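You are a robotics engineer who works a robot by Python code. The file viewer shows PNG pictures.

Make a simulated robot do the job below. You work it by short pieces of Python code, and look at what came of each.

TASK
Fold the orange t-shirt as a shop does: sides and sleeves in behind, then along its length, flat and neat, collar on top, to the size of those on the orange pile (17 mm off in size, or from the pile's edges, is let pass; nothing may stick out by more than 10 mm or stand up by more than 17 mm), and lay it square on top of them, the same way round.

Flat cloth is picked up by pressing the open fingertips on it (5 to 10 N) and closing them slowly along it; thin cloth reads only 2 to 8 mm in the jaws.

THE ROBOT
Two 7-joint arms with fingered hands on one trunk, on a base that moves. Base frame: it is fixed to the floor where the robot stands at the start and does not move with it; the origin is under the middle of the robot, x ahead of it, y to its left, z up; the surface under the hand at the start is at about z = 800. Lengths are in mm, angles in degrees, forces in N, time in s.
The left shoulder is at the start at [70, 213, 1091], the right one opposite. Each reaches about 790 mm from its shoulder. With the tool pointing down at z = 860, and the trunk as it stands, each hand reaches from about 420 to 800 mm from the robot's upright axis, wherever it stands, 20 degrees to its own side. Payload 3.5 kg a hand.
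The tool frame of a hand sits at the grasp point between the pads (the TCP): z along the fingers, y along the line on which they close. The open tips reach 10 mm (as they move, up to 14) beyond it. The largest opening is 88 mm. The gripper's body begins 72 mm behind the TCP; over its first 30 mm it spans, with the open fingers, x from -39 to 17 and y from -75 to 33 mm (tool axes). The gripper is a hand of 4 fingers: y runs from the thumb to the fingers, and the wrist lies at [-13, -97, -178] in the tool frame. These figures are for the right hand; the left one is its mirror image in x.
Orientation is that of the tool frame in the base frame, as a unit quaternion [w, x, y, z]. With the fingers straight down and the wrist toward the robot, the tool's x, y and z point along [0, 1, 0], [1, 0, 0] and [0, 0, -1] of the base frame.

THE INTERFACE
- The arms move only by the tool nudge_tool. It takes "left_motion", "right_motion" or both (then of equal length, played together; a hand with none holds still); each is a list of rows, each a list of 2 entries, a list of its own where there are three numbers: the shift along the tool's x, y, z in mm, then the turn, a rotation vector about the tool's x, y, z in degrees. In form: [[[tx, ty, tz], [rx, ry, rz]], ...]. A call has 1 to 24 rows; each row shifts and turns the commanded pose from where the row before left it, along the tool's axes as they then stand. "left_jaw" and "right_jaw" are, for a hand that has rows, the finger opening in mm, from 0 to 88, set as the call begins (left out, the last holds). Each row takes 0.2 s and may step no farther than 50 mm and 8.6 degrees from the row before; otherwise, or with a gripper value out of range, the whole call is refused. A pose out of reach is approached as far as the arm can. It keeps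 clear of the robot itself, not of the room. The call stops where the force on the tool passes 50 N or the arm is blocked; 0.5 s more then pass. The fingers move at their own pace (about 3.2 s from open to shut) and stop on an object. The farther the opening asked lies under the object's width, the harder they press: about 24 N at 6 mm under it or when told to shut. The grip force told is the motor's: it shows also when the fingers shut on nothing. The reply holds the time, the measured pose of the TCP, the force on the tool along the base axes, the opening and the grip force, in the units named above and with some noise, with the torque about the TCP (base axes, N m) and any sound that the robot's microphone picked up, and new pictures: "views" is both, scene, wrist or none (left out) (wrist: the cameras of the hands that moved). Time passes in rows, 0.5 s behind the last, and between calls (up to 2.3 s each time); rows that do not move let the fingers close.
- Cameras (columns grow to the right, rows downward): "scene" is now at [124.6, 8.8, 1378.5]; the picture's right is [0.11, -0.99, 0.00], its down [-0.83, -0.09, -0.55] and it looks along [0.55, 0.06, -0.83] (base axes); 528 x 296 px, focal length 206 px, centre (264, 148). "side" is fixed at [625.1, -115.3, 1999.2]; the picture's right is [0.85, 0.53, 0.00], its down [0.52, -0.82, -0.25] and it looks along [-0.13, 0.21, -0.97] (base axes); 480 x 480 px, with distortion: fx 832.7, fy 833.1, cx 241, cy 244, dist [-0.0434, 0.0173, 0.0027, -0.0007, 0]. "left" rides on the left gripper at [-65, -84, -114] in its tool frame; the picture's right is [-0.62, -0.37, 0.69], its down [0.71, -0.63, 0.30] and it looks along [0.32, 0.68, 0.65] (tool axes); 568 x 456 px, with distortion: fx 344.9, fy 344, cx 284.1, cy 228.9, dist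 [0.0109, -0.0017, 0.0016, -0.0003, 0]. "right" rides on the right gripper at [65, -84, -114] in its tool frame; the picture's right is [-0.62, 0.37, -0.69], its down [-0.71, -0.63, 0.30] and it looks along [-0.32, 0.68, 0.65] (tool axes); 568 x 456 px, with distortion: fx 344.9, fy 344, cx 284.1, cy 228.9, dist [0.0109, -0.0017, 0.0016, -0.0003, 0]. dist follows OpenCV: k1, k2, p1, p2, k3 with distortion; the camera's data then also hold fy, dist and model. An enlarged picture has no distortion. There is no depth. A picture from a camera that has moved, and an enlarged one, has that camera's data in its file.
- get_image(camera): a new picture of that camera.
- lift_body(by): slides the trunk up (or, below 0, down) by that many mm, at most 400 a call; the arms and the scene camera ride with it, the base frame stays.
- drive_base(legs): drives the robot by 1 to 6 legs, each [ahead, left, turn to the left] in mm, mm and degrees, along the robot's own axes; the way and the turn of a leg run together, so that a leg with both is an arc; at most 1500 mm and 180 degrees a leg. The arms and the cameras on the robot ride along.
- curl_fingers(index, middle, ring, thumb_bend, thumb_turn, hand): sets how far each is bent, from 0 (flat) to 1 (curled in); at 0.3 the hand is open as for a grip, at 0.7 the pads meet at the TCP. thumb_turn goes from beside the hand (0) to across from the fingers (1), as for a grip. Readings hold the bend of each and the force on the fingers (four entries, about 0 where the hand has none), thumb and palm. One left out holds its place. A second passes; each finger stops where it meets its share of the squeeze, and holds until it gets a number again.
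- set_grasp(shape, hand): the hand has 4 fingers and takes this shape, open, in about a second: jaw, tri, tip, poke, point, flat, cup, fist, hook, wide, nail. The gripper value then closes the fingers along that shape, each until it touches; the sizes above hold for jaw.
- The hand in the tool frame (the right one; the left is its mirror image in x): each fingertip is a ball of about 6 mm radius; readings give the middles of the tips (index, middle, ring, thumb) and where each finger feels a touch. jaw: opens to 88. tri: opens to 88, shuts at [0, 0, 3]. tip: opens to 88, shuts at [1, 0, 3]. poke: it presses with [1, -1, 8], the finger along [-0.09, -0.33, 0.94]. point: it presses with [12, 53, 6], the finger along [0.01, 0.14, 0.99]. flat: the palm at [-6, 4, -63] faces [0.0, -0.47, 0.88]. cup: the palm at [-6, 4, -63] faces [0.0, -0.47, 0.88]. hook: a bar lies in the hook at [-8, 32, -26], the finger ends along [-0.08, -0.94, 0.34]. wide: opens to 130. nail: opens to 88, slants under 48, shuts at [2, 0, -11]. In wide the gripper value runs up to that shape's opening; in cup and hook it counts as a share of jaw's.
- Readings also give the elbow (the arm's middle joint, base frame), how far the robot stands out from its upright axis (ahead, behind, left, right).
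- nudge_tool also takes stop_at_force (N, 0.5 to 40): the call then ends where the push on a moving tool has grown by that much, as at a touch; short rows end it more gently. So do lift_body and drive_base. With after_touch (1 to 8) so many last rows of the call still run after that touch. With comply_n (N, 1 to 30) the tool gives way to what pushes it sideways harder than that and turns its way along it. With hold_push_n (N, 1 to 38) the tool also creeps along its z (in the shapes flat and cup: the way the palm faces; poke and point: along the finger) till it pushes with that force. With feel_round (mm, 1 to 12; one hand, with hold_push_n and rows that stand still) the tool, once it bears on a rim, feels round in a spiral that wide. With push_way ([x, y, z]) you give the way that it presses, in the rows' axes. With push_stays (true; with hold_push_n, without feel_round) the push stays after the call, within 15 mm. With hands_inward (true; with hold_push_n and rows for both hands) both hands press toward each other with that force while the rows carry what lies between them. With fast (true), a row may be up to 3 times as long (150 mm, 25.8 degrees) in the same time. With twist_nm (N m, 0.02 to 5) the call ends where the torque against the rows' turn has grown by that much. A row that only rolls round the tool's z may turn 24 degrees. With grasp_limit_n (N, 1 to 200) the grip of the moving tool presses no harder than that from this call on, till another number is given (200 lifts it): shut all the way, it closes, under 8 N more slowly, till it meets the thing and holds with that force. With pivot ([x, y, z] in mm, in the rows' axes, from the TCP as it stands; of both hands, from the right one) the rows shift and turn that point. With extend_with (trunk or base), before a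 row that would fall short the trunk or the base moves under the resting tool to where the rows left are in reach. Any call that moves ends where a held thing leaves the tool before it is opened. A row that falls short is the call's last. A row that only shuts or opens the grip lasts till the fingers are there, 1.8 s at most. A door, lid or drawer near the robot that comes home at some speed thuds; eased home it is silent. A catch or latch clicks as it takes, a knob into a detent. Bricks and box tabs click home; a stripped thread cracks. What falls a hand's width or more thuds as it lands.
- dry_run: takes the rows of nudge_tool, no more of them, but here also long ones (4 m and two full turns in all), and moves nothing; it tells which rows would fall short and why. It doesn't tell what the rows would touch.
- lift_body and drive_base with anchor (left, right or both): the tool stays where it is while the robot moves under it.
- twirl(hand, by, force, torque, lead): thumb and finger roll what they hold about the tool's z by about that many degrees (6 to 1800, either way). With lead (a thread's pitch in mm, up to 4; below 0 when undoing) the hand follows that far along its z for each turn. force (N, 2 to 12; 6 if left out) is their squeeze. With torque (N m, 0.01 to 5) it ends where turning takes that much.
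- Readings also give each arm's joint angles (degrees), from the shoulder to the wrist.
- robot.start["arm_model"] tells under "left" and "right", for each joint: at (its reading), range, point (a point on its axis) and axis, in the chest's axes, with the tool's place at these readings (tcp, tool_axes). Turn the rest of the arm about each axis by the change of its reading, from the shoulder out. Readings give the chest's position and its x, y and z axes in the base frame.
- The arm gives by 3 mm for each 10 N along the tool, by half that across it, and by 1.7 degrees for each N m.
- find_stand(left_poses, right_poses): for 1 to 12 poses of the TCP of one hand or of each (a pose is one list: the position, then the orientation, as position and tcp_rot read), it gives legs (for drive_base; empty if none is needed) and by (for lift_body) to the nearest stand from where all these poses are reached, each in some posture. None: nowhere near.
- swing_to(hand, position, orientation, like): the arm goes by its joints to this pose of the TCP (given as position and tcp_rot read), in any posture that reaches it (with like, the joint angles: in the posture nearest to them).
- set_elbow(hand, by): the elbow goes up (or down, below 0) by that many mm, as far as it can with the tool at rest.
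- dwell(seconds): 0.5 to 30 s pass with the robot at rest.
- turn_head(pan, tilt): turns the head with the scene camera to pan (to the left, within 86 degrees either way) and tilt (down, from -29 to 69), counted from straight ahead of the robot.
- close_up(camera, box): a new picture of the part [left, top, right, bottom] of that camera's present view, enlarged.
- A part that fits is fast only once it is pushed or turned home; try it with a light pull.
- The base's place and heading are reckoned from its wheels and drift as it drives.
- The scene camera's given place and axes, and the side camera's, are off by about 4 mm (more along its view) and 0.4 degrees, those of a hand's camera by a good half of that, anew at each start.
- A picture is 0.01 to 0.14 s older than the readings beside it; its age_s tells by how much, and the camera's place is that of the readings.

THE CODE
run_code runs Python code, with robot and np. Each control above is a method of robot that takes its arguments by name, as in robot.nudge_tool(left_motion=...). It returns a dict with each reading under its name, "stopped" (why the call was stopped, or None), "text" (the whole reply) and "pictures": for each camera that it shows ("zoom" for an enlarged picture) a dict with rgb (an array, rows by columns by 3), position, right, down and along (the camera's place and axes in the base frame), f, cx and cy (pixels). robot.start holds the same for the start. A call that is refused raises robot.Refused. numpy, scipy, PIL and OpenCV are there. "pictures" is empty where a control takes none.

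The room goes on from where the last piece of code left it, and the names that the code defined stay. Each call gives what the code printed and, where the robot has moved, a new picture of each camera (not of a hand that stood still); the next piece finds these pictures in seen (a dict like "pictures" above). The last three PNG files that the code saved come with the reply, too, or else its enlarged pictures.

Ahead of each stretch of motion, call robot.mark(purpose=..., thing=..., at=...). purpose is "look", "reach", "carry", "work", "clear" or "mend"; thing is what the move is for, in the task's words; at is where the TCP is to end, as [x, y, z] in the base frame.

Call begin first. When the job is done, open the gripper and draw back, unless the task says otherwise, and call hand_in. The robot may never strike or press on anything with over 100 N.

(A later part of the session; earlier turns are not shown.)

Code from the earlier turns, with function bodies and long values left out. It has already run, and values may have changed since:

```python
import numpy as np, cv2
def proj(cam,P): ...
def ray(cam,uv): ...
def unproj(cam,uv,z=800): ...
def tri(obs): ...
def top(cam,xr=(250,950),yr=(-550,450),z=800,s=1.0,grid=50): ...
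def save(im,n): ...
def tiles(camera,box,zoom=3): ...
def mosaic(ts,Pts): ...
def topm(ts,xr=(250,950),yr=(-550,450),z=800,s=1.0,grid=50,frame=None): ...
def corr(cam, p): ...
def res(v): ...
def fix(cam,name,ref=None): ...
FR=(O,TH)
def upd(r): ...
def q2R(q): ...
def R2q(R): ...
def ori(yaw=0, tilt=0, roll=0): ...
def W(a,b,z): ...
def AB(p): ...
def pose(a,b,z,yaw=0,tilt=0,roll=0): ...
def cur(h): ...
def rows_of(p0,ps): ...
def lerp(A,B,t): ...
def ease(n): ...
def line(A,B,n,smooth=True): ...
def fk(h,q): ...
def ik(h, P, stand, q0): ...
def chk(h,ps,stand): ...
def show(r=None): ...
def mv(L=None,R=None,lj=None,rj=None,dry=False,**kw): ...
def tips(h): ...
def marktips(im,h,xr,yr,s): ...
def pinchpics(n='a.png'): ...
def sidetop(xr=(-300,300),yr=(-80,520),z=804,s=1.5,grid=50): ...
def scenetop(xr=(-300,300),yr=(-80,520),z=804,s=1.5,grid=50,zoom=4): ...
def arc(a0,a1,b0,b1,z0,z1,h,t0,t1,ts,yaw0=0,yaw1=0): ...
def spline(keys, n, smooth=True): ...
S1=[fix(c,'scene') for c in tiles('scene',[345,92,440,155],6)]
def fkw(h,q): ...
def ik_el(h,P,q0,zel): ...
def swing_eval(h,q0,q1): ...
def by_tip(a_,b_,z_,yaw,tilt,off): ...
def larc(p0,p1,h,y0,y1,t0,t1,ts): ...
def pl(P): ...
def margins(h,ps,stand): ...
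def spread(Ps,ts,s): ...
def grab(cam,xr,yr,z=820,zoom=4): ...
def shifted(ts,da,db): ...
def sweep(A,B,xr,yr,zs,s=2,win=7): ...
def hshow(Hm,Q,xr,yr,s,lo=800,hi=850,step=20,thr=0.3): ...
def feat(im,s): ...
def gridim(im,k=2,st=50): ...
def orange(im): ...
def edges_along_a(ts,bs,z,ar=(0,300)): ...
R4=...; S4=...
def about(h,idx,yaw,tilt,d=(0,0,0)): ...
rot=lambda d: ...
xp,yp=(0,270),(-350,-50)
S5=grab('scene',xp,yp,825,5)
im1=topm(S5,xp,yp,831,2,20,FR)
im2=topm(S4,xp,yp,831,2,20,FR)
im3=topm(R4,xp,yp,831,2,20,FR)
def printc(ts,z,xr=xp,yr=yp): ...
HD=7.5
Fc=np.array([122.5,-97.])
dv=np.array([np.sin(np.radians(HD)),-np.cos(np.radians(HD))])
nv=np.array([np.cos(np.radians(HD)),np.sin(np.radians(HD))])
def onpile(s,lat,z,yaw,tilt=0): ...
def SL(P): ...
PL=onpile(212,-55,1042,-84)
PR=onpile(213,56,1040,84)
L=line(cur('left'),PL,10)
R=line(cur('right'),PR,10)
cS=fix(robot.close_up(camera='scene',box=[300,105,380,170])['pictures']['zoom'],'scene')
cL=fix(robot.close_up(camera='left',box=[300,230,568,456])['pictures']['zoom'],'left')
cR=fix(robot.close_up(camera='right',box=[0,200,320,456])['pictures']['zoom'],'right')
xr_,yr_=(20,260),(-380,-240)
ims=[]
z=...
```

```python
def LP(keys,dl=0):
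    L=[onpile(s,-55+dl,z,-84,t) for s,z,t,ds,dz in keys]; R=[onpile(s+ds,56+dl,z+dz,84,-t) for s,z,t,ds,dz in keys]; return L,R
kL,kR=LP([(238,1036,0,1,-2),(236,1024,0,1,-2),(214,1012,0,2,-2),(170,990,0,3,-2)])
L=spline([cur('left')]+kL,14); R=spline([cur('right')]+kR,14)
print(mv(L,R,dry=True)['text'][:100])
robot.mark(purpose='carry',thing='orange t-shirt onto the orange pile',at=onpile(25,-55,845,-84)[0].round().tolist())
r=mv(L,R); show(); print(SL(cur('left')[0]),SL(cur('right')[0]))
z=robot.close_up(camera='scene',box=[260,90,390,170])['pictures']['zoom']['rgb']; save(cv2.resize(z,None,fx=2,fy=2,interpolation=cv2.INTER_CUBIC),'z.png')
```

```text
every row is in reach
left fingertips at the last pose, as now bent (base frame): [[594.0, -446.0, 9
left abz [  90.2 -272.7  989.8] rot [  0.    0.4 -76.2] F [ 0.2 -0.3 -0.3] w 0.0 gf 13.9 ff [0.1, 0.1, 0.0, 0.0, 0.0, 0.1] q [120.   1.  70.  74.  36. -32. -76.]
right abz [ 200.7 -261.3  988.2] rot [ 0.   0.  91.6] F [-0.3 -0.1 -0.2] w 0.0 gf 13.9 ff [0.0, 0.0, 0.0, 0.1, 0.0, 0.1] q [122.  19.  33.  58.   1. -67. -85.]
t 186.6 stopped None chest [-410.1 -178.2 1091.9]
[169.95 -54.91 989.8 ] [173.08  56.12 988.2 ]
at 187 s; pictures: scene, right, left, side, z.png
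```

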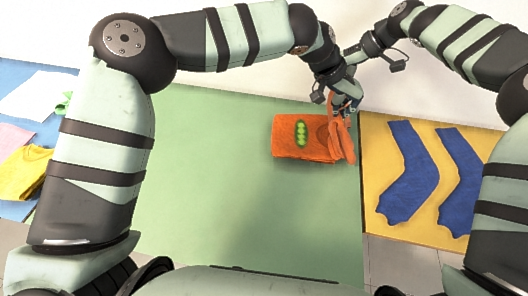

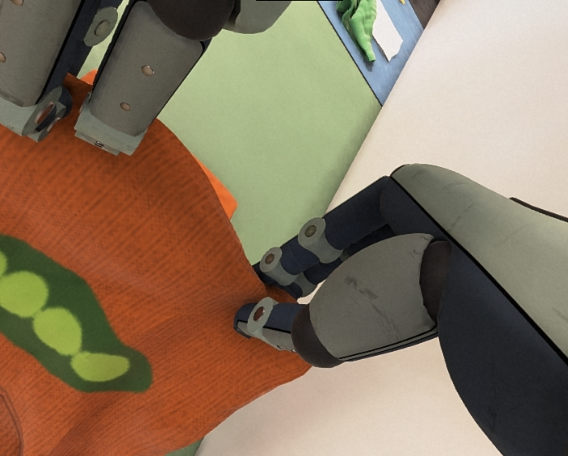

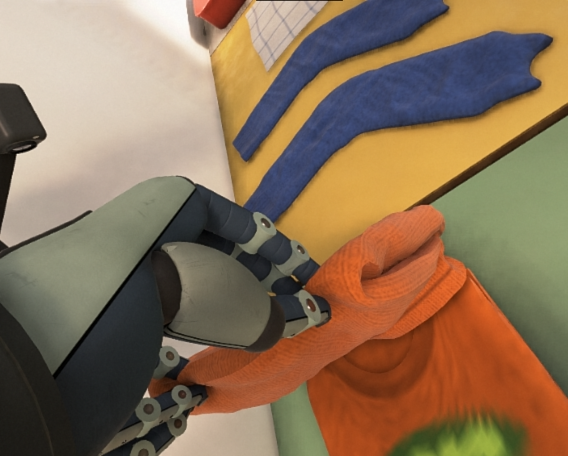

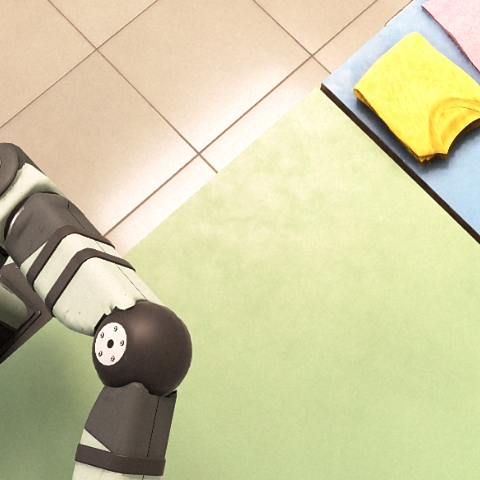

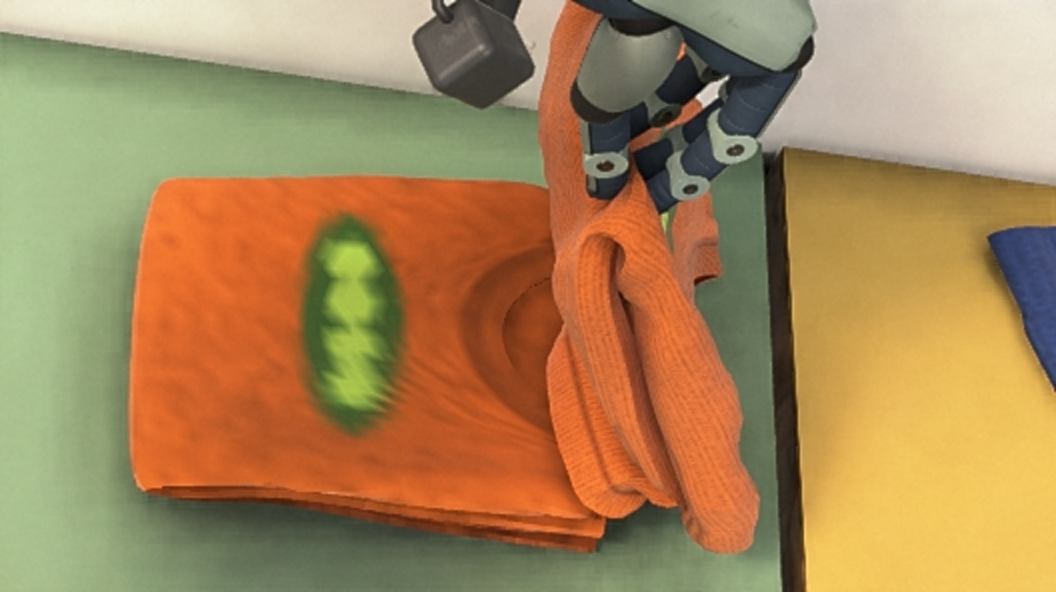

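```python
cS=fix(robot.close_up(camera='scene',box=[310,120,370,170])['pictures']['zoom'],'scene')
cL=fix(robot.close_up(camera='left',box=[290,190,500,390])['pictures']['zoom'],'left')
save(gridim(cS['rgb']),'a.png'); save(gridim(cL['rgb']),'b.png')
xr_,yr_=(20,260),(-380,-240)
save(np.hstack([topm(cS,xr_,yr_,832,2.5,20,FR),topm(cL,xr_,yr_,832,2.5,20,FR)]),'c.png')
```

```text
at 187 s; pictures: a.png, b.png, c.png
```

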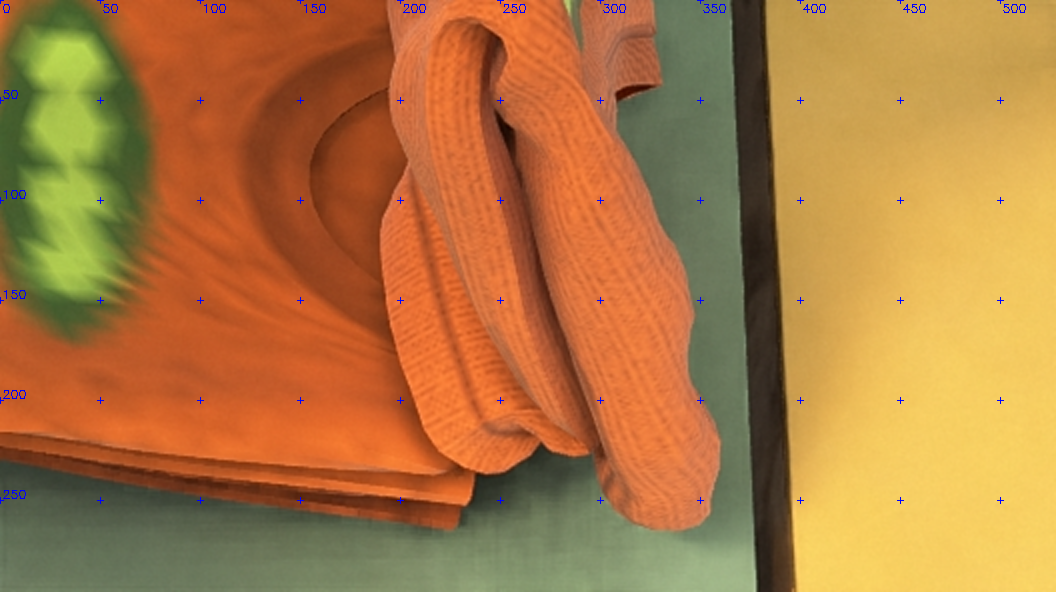

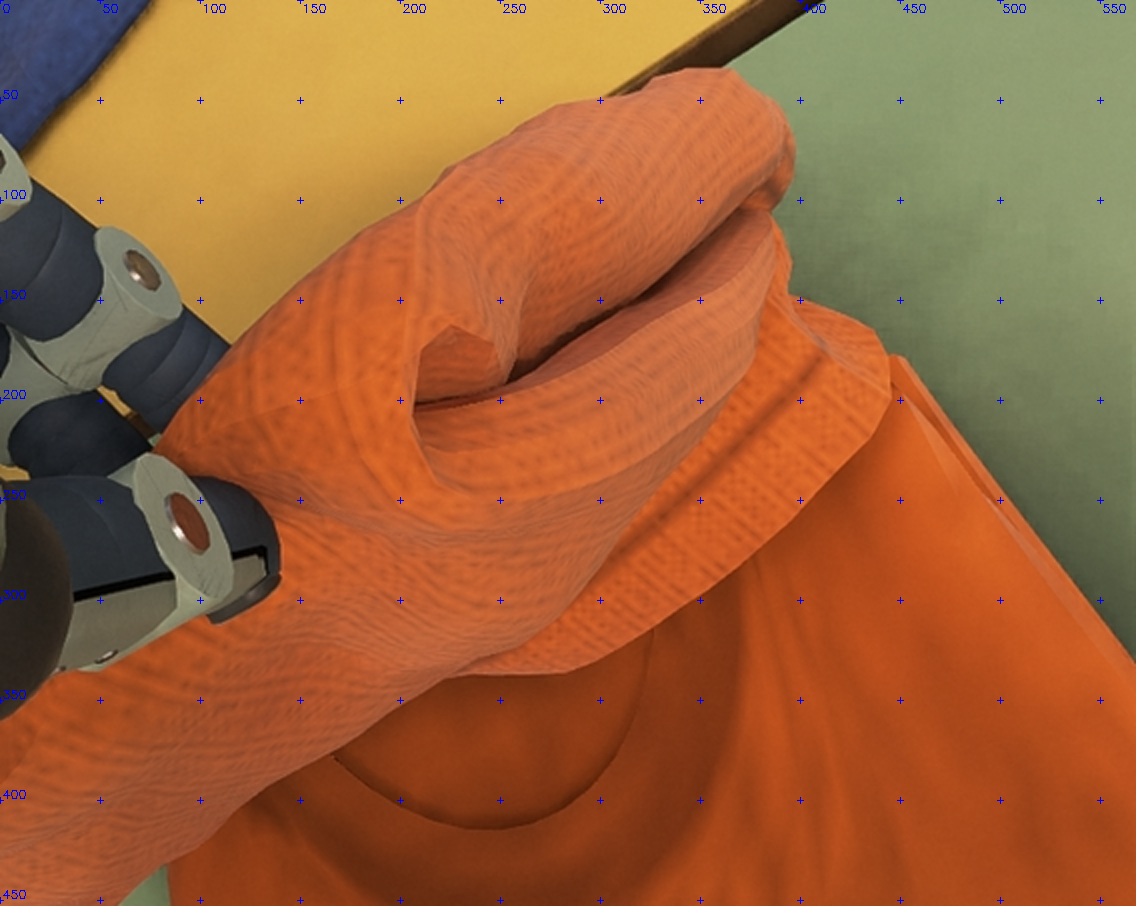

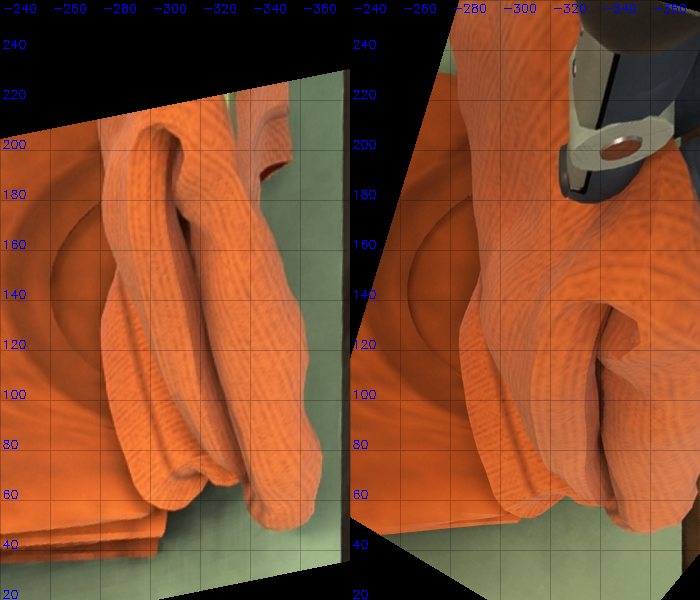

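```python
kL,kR=LP([(205,1030,0,2,-2),(235,1052,0,1,-2),(282,1052,0,1,-2)])
L=spline([cur('left')]+kL,13); R=spline([cur('right')]+kR,13)
print(mv(L,R,dry=True)['text'][:60])
robot.mark(purpose='mend',thing='orange t-shirt (hem tucked under)',at=L[-1][0].round().tolist())
r=mv(L+[L[-1]]*2,R+[R[-1]]*2); show(); print(SL(cur('left')[0]),SL(cur('right')[0]))
cS=fix(robot.close_up(camera='scene',box=[310,100,410,180])['pictures']['zoom'],'scene')
cL=fix(robot.close_up(camera='left',box=[300,230,568,456])['pictures']['zoom'],'left')
save(gridim(cS['rgb']),'a.png'); save(gridim(cL['rgb']),'b.png')
xr_,yr_=(20,260),(-420,-260)
save(np.hstack([topm(cS,xr_,yr_,850,2.5,20,FR),topm(cL,xr_,yr_,850,2.5,20,FR)]),'c.png')
```

```text
left hand would fall short: row 10, 11, 12, 13 (row 10: the 
left abz [ 101.  -352.2 1052.7] rot [  0.2  -0.3 -76.4] F [ 0.6 -0.2  0.1] w 0.0 gf 13.8 ff [0.0, 0.1, 0.0, 0.0, 0.0, 0.0] q [124. -19.  67.  46.  36. -48. -72.]
right abz [ 210.9 -346.  1050.4] rot [-0.1  0.1 91.6] F [-0.3  0.3 -0.3] w 0.0 gf 13.9 ff [0.1, 0.0, 0.1, 0.0, 0.0, 0.0] q [124.  23.  30.  44.  -1. -84. -86.]
t 189.2 stopped None chest [-410.3 -178.8 1091.9]
[ 250.19  -54.67 1052.7 ] [ 258.42   55.1  1050.4 ]
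at 190 s; pictures: scene, right, left, side, a.png, b.png, c.png
```

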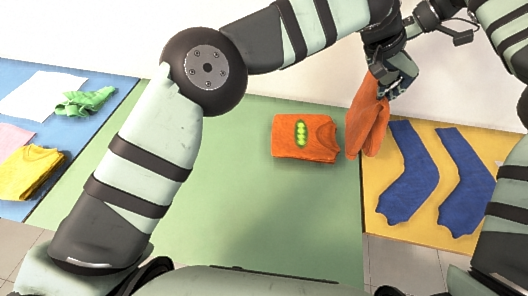

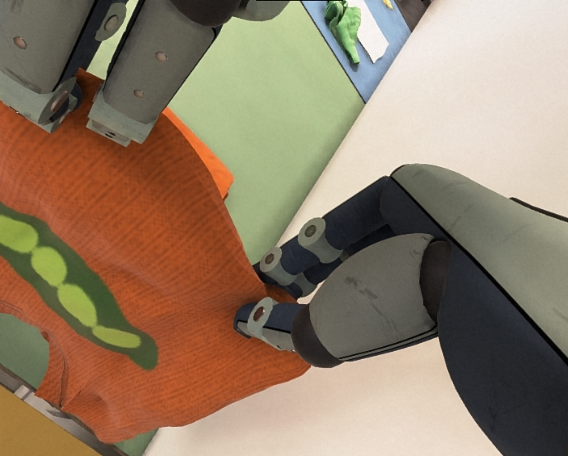

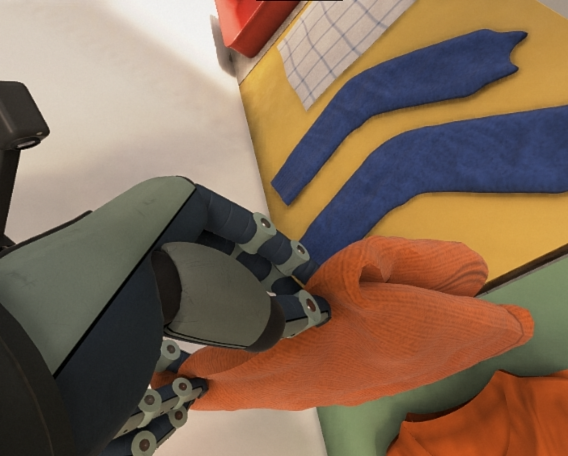

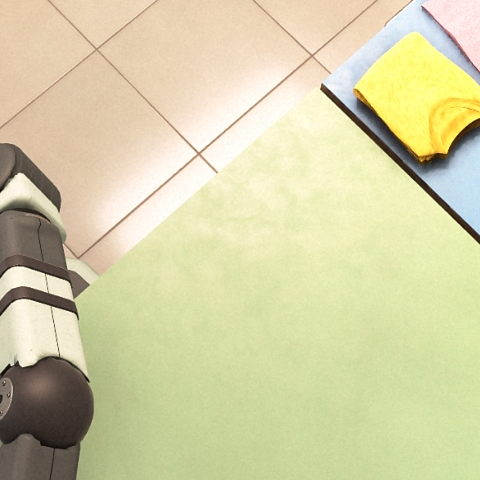

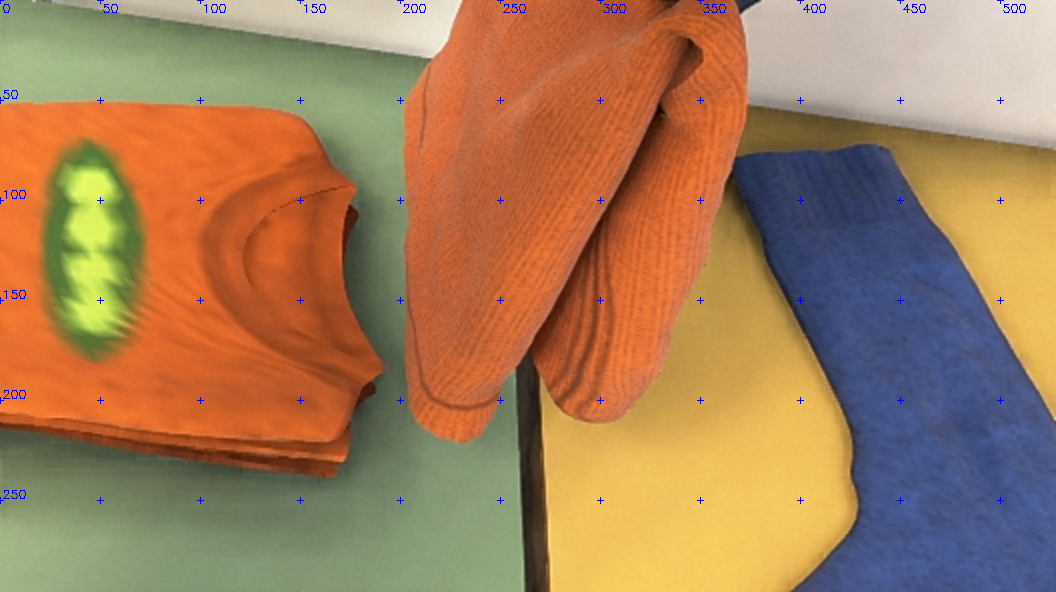

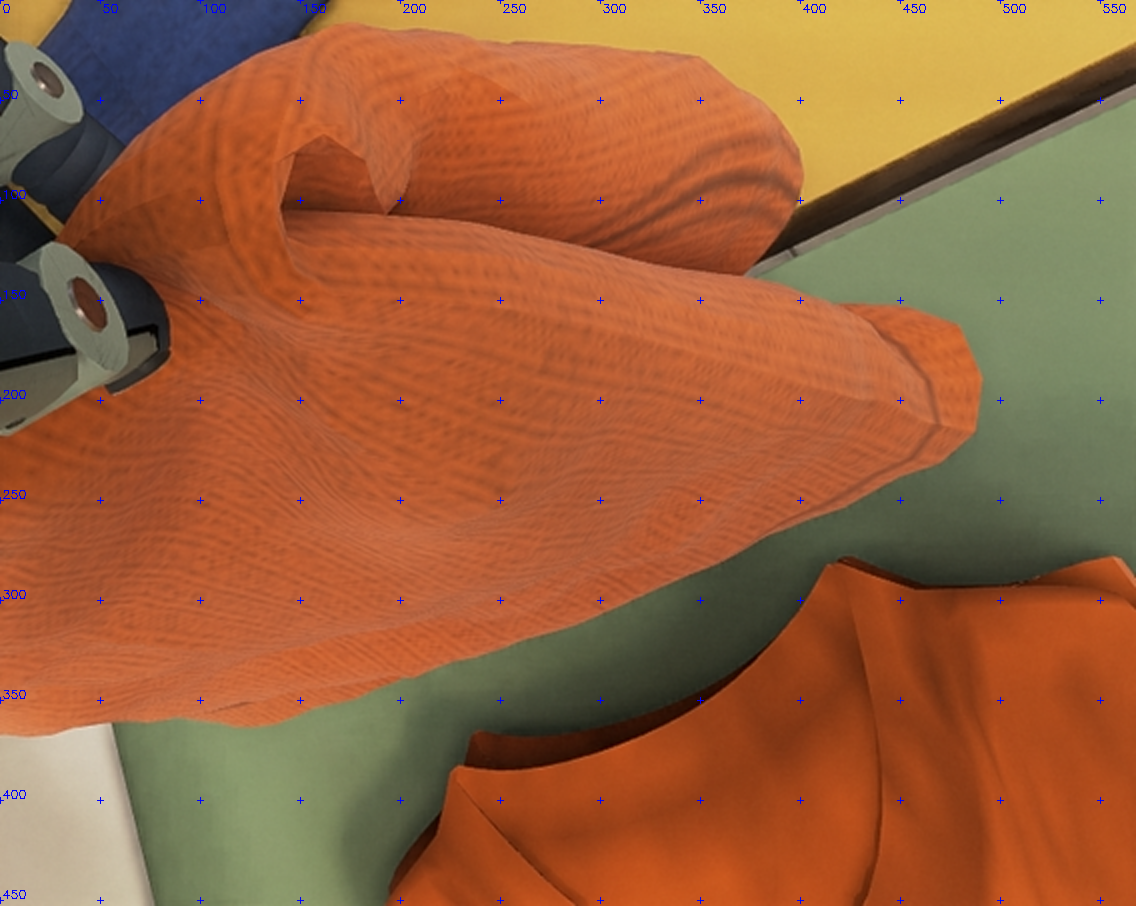

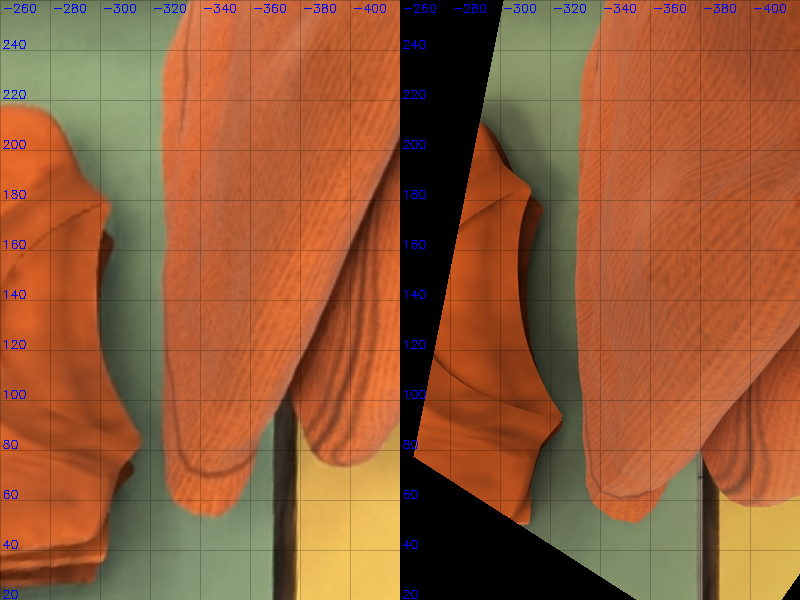

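```python
def ok(L,R):
    t=mv(L,R,dry=True)['text']; 
    if not t.startswith('every row'): print(t[:500]); return False
    return True
kL,kR=LP([(240,1039,0,4,-2),(215,1035,0,2,-2),(194,1031,0,2,-2),(173,1017,0,2,-2),(150,995,0,3,-2)])
L=spline([cur('left')]+kL,14); R=spline([cur('right')]+kR,14)
if ok(L,R):
    robot.mark(purpose='carry',thing='orange t-shirt onto the orange pile',at=onpile(25,-55,845,-84)[0].round().tolist())
    r=mv(L,R); show(); print(SL(cur('left')[0]),SL(cur('right')[0]))
    cS=fix(robot.close_up(camera='scene',box=[300,110,380,170])['pictures']['zoom'],'scene')
    cL=fix(robot.close_up(camera='left',box=[270,160,520,410])['pictures']['zoom'],'left')
    save(gridim(cS['rgb']),'a.png'); save(gridim(cL['rgb']),'b.png')
    xr_,yr_=(20,260),(-380,-220)
    save(np.hstack([topm(cS,xr_,yr_,832,2.5,20,FR),topm(cL,xr_,yr_,832,2.5,20,FR)]),'c.png')
```

```text
left abz [  87.5 -253.1  994.4] rot [  0.2  -0.3 -76.9] F [ 0.6 -0.4  0.6] w 0.0 gf 14.2 ff [0.0, 0.0, 0.1, 0.0, 0.0, 0.0] q [120.   5.  70.  78.  36. -32. -76.]
right abz [ 199.2 -240.3  992.9] rot [ 0.1  0.1 91.6] F [-0.7  0.2 -0.1] w 0.0 gf 13.8 ff [0.0, 0.0, 0.0, 0.0, 0.1, 0.0] q [122.  17.  33.  58.  -1. -66. -82.]
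t 193.5 stopped None chest [-410.  -177.9 1091.4]
[150.2  -55.05 994.4 ] [152.05  57.32 992.9 ]
at 194 s; pictures: scene, right, left, side, a.png, b.png, c.png
```

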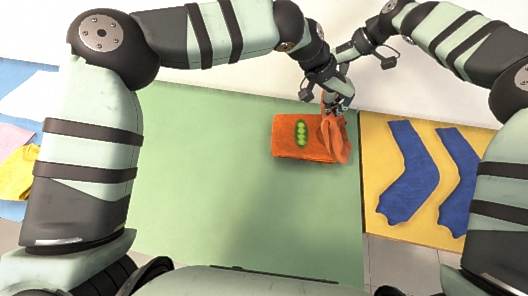

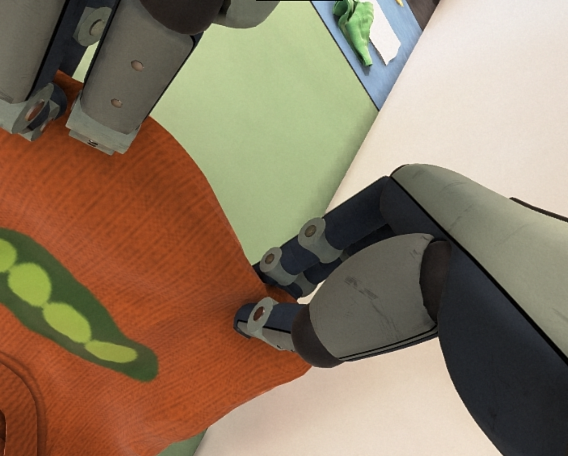

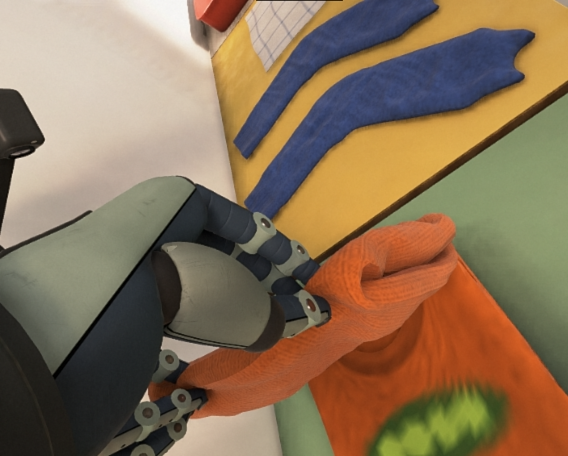

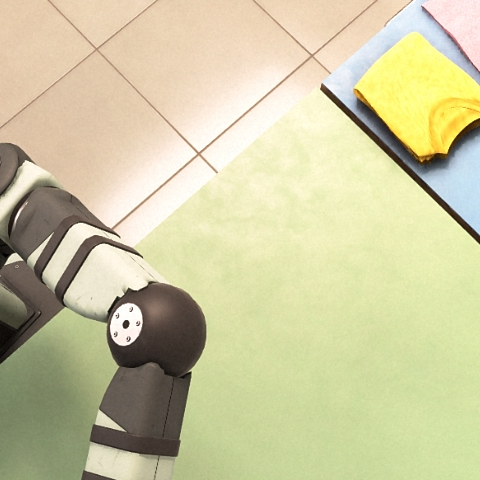

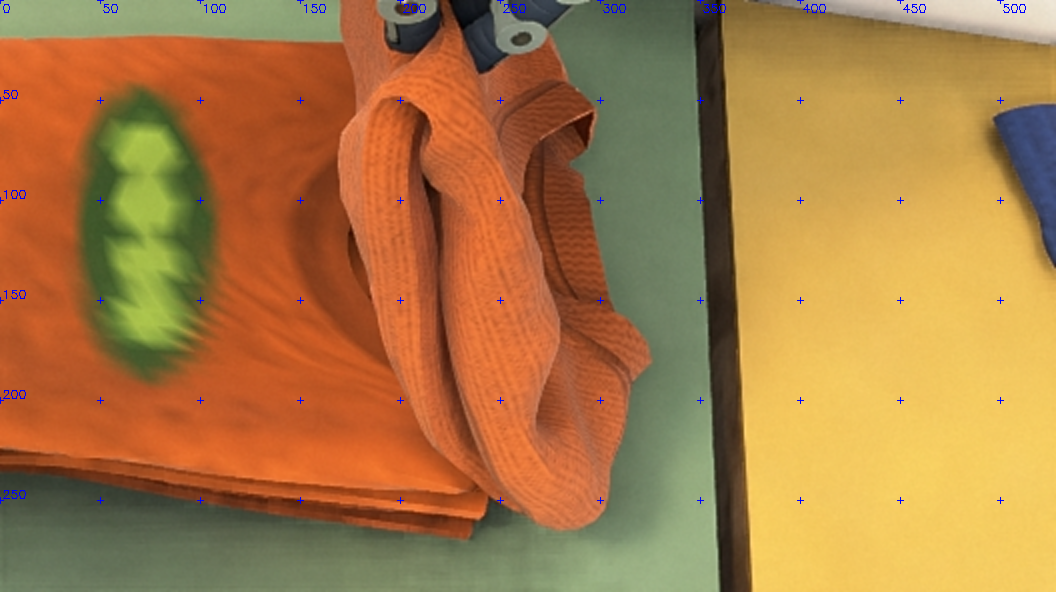

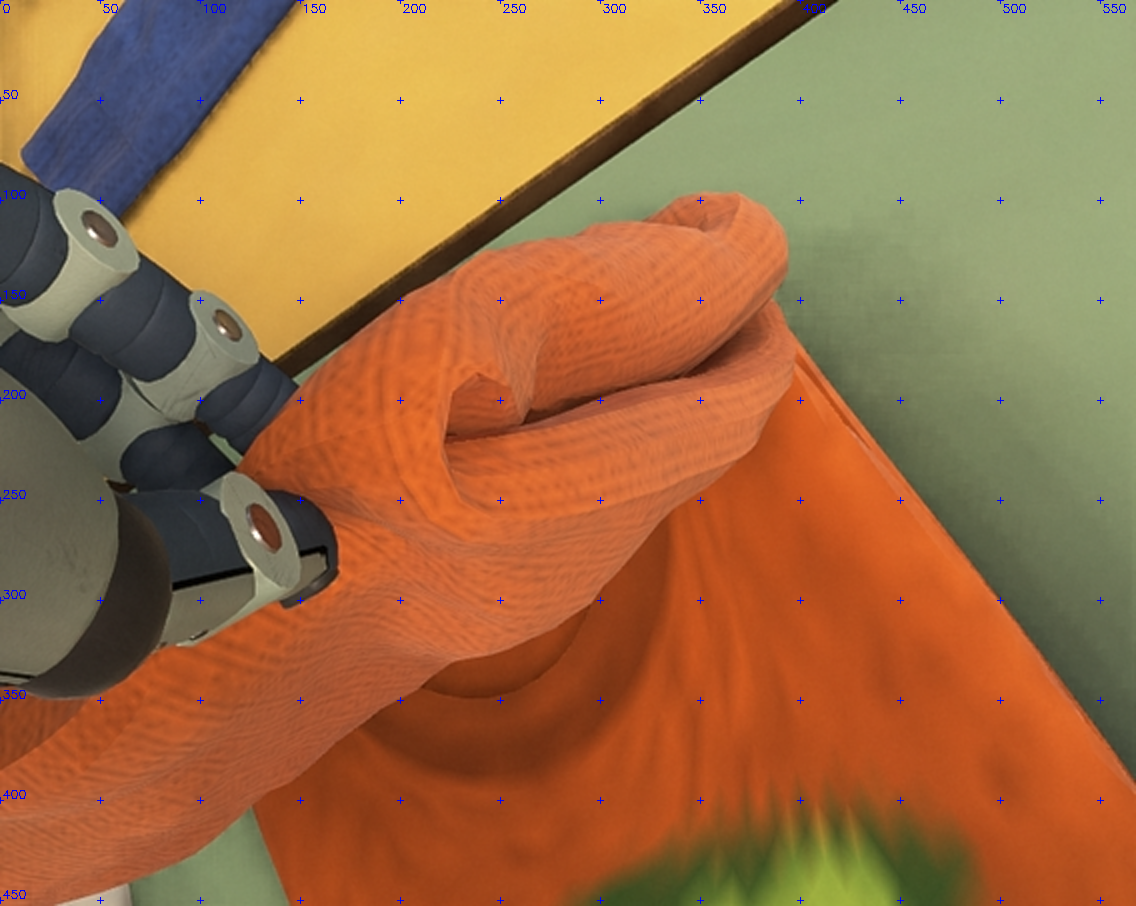

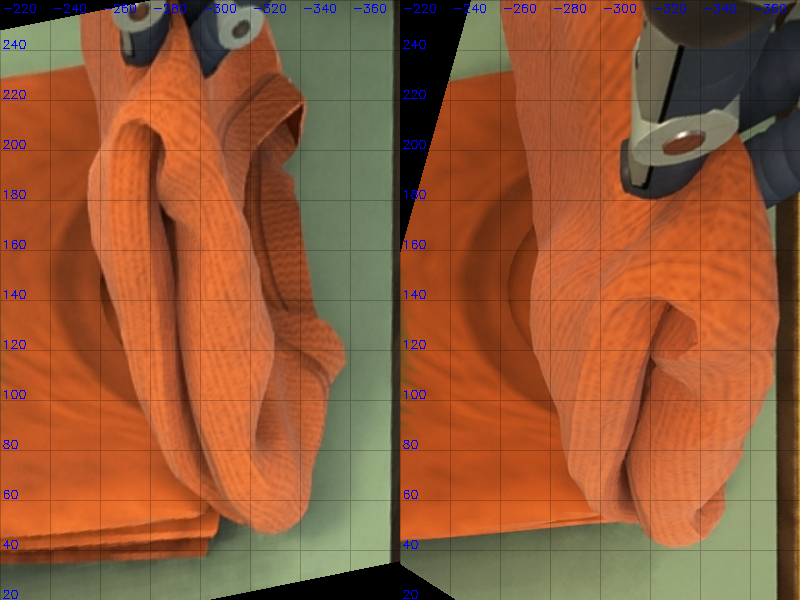

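```python
kL,kR=LP([(125,990,2,3,-2),(98,980,5,4,-2)])
L=spline([cur('left')]+kL,7); R=spline([cur('right')]+kR,7)
def look(box=[280,100,380,170]):
    global cS,cL,cR
    cS=fix(robot.close_up(camera='scene',box=box)['pictures']['zoom'],'scene')
    cL=fix(robot.close_up(camera='left',box=[270,100,568,400])['pictures']['zoom'],'left')
    cR=fix(robot.close_up(camera='right',box=[0,156,330,456])['pictures']['zoom'],'right')
    save(gridim(cS['rgb']),'a.png'); save(np.hstack([cL['rgb'],cR['rgb']]),'b.png')
    xr_,yr_=(20,260),(-370,-210)
    save(np.hstack([topm(c,xr_,yr_,z,2.5,20,FR) for c,z in ((cS,845),(cL,845),(cR,845),(S4,827))]),'c.png')
if ok(L,R):
    r=mv(L,R); show(); print(SL(cur('left')[0]),SL(cur('right')[0])); look()
```

```text
left abz [  80.7 -201.7  979.8] rot [ -3.5  -3.5 -76.4] F [-0.1 -0.2  0.1] w 0.0 gf 13.8 ff [0.1, 0.0, 0.0, 0.0, 0.0, 0.0] q [118.  18.  71.  90.  33. -27. -80.]
right abz [ 191.  -190.5  978.3] rot [-3.7  3.6 91.1] F [-0.3  0.1 -0.2] w 0.0 gf 13.9 ff [0.1, 0.1, 0.0, 0.1, 0.0, 0.0] q [122.   9.  33.  58.   1. -62. -78.]
t 196.3 stopped None chest [-410.2 -177.3 1091.1]
[ 98.38 -55.13 979.8 ] [101.63  55.71 978.3 ]
at 197 s; pictures: scene, right, left, side, a.png, b.png, c.png
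```

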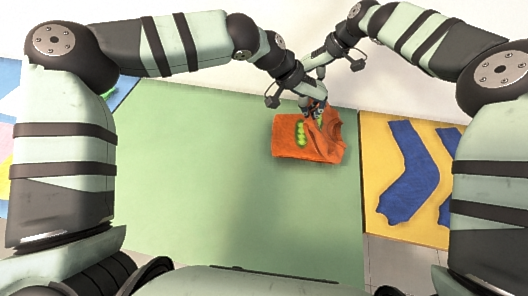

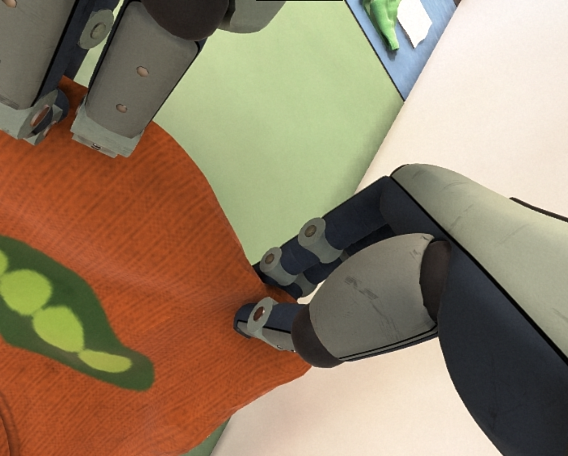

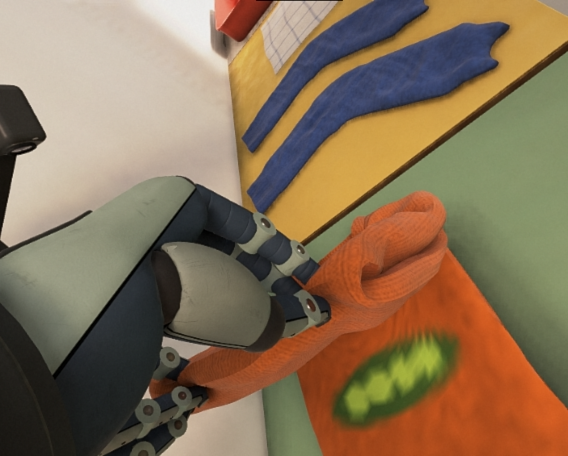

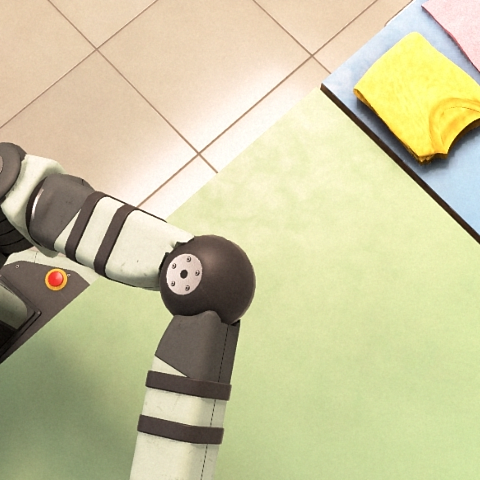

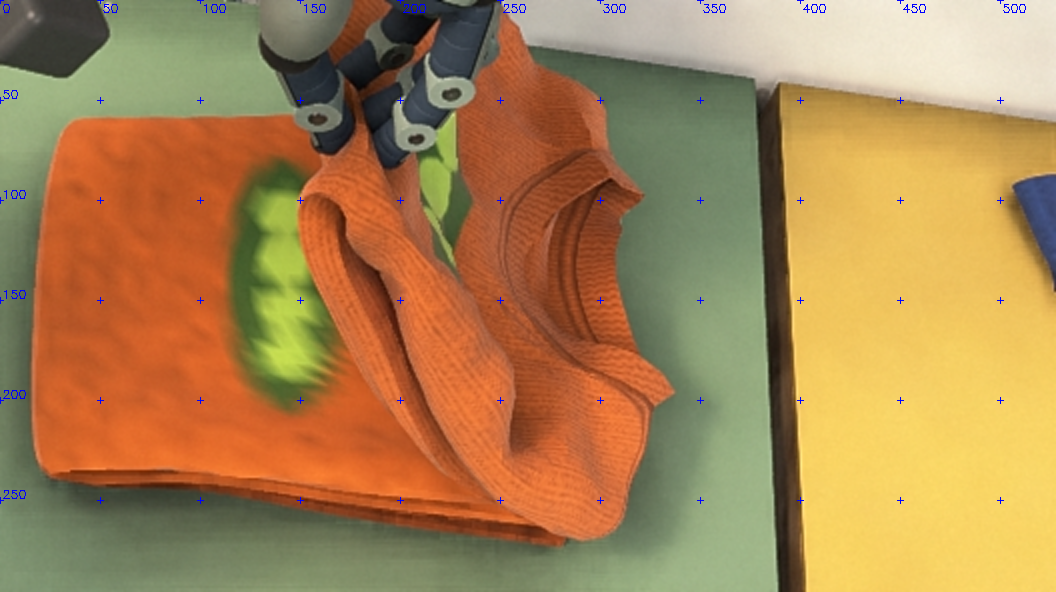

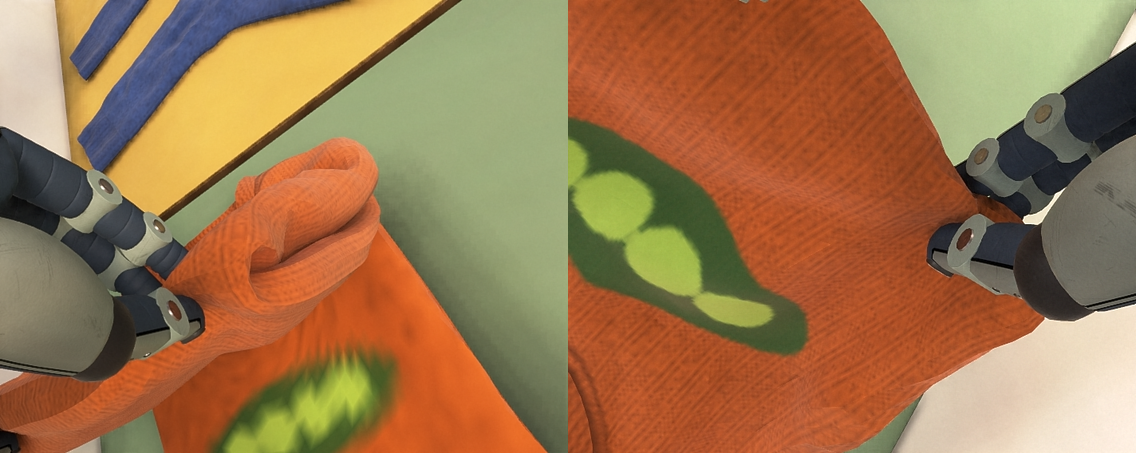

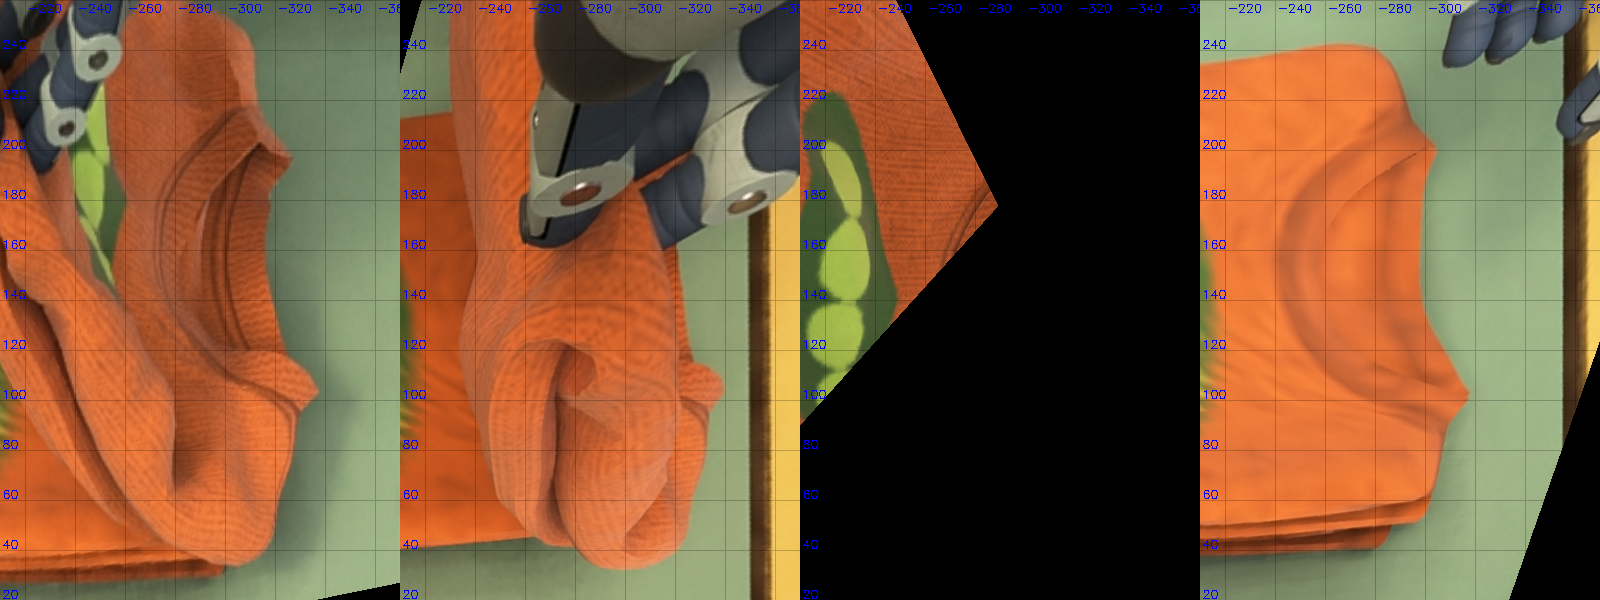

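```python
kL,kR=LP([(80,976,7,5,-2),(62,966,10,5,-2)],dl=5)
L=spline([cur('left')]+kL,6); R=spline([cur('right')]+kR,6)
if ok(L,R):
    r=mv(L,R); show(); print(SL(cur('left')[0]),SL(cur('right')[0])); look([270,100,370,170])
```

```text
left abz [  80.7 -164.2  965.7] rot [ -7.   -8.8 -76. ] F [0.2 0.1 0.1] w 0.0 gf 13.7 ff [0.0, 0.0, 0.0, 0.0, 0.1, 0.0] q [115.  28.  70.  97.  28. -24. -84.]
right abz [ 191.7 -156.2  963.5] rot [-8.3  8.1 91.4] F [-0.2 -0.1 -0.2] w 0.0 gf 13.7 ff [0.0, 0.0, 0.0, 0.1, 0.1, 0.0] q [119.   0.  31.  51.   4. -64. -76.]
t 198.8 stopped None chest [-410.3 -176.6 1090.9]
[ 61.14 -50.18 965.7 ] [ 67.68  60.89 963.5 ]
at 199 s; pictures: scene, right, left, side, a.png, b.png, c.png
```

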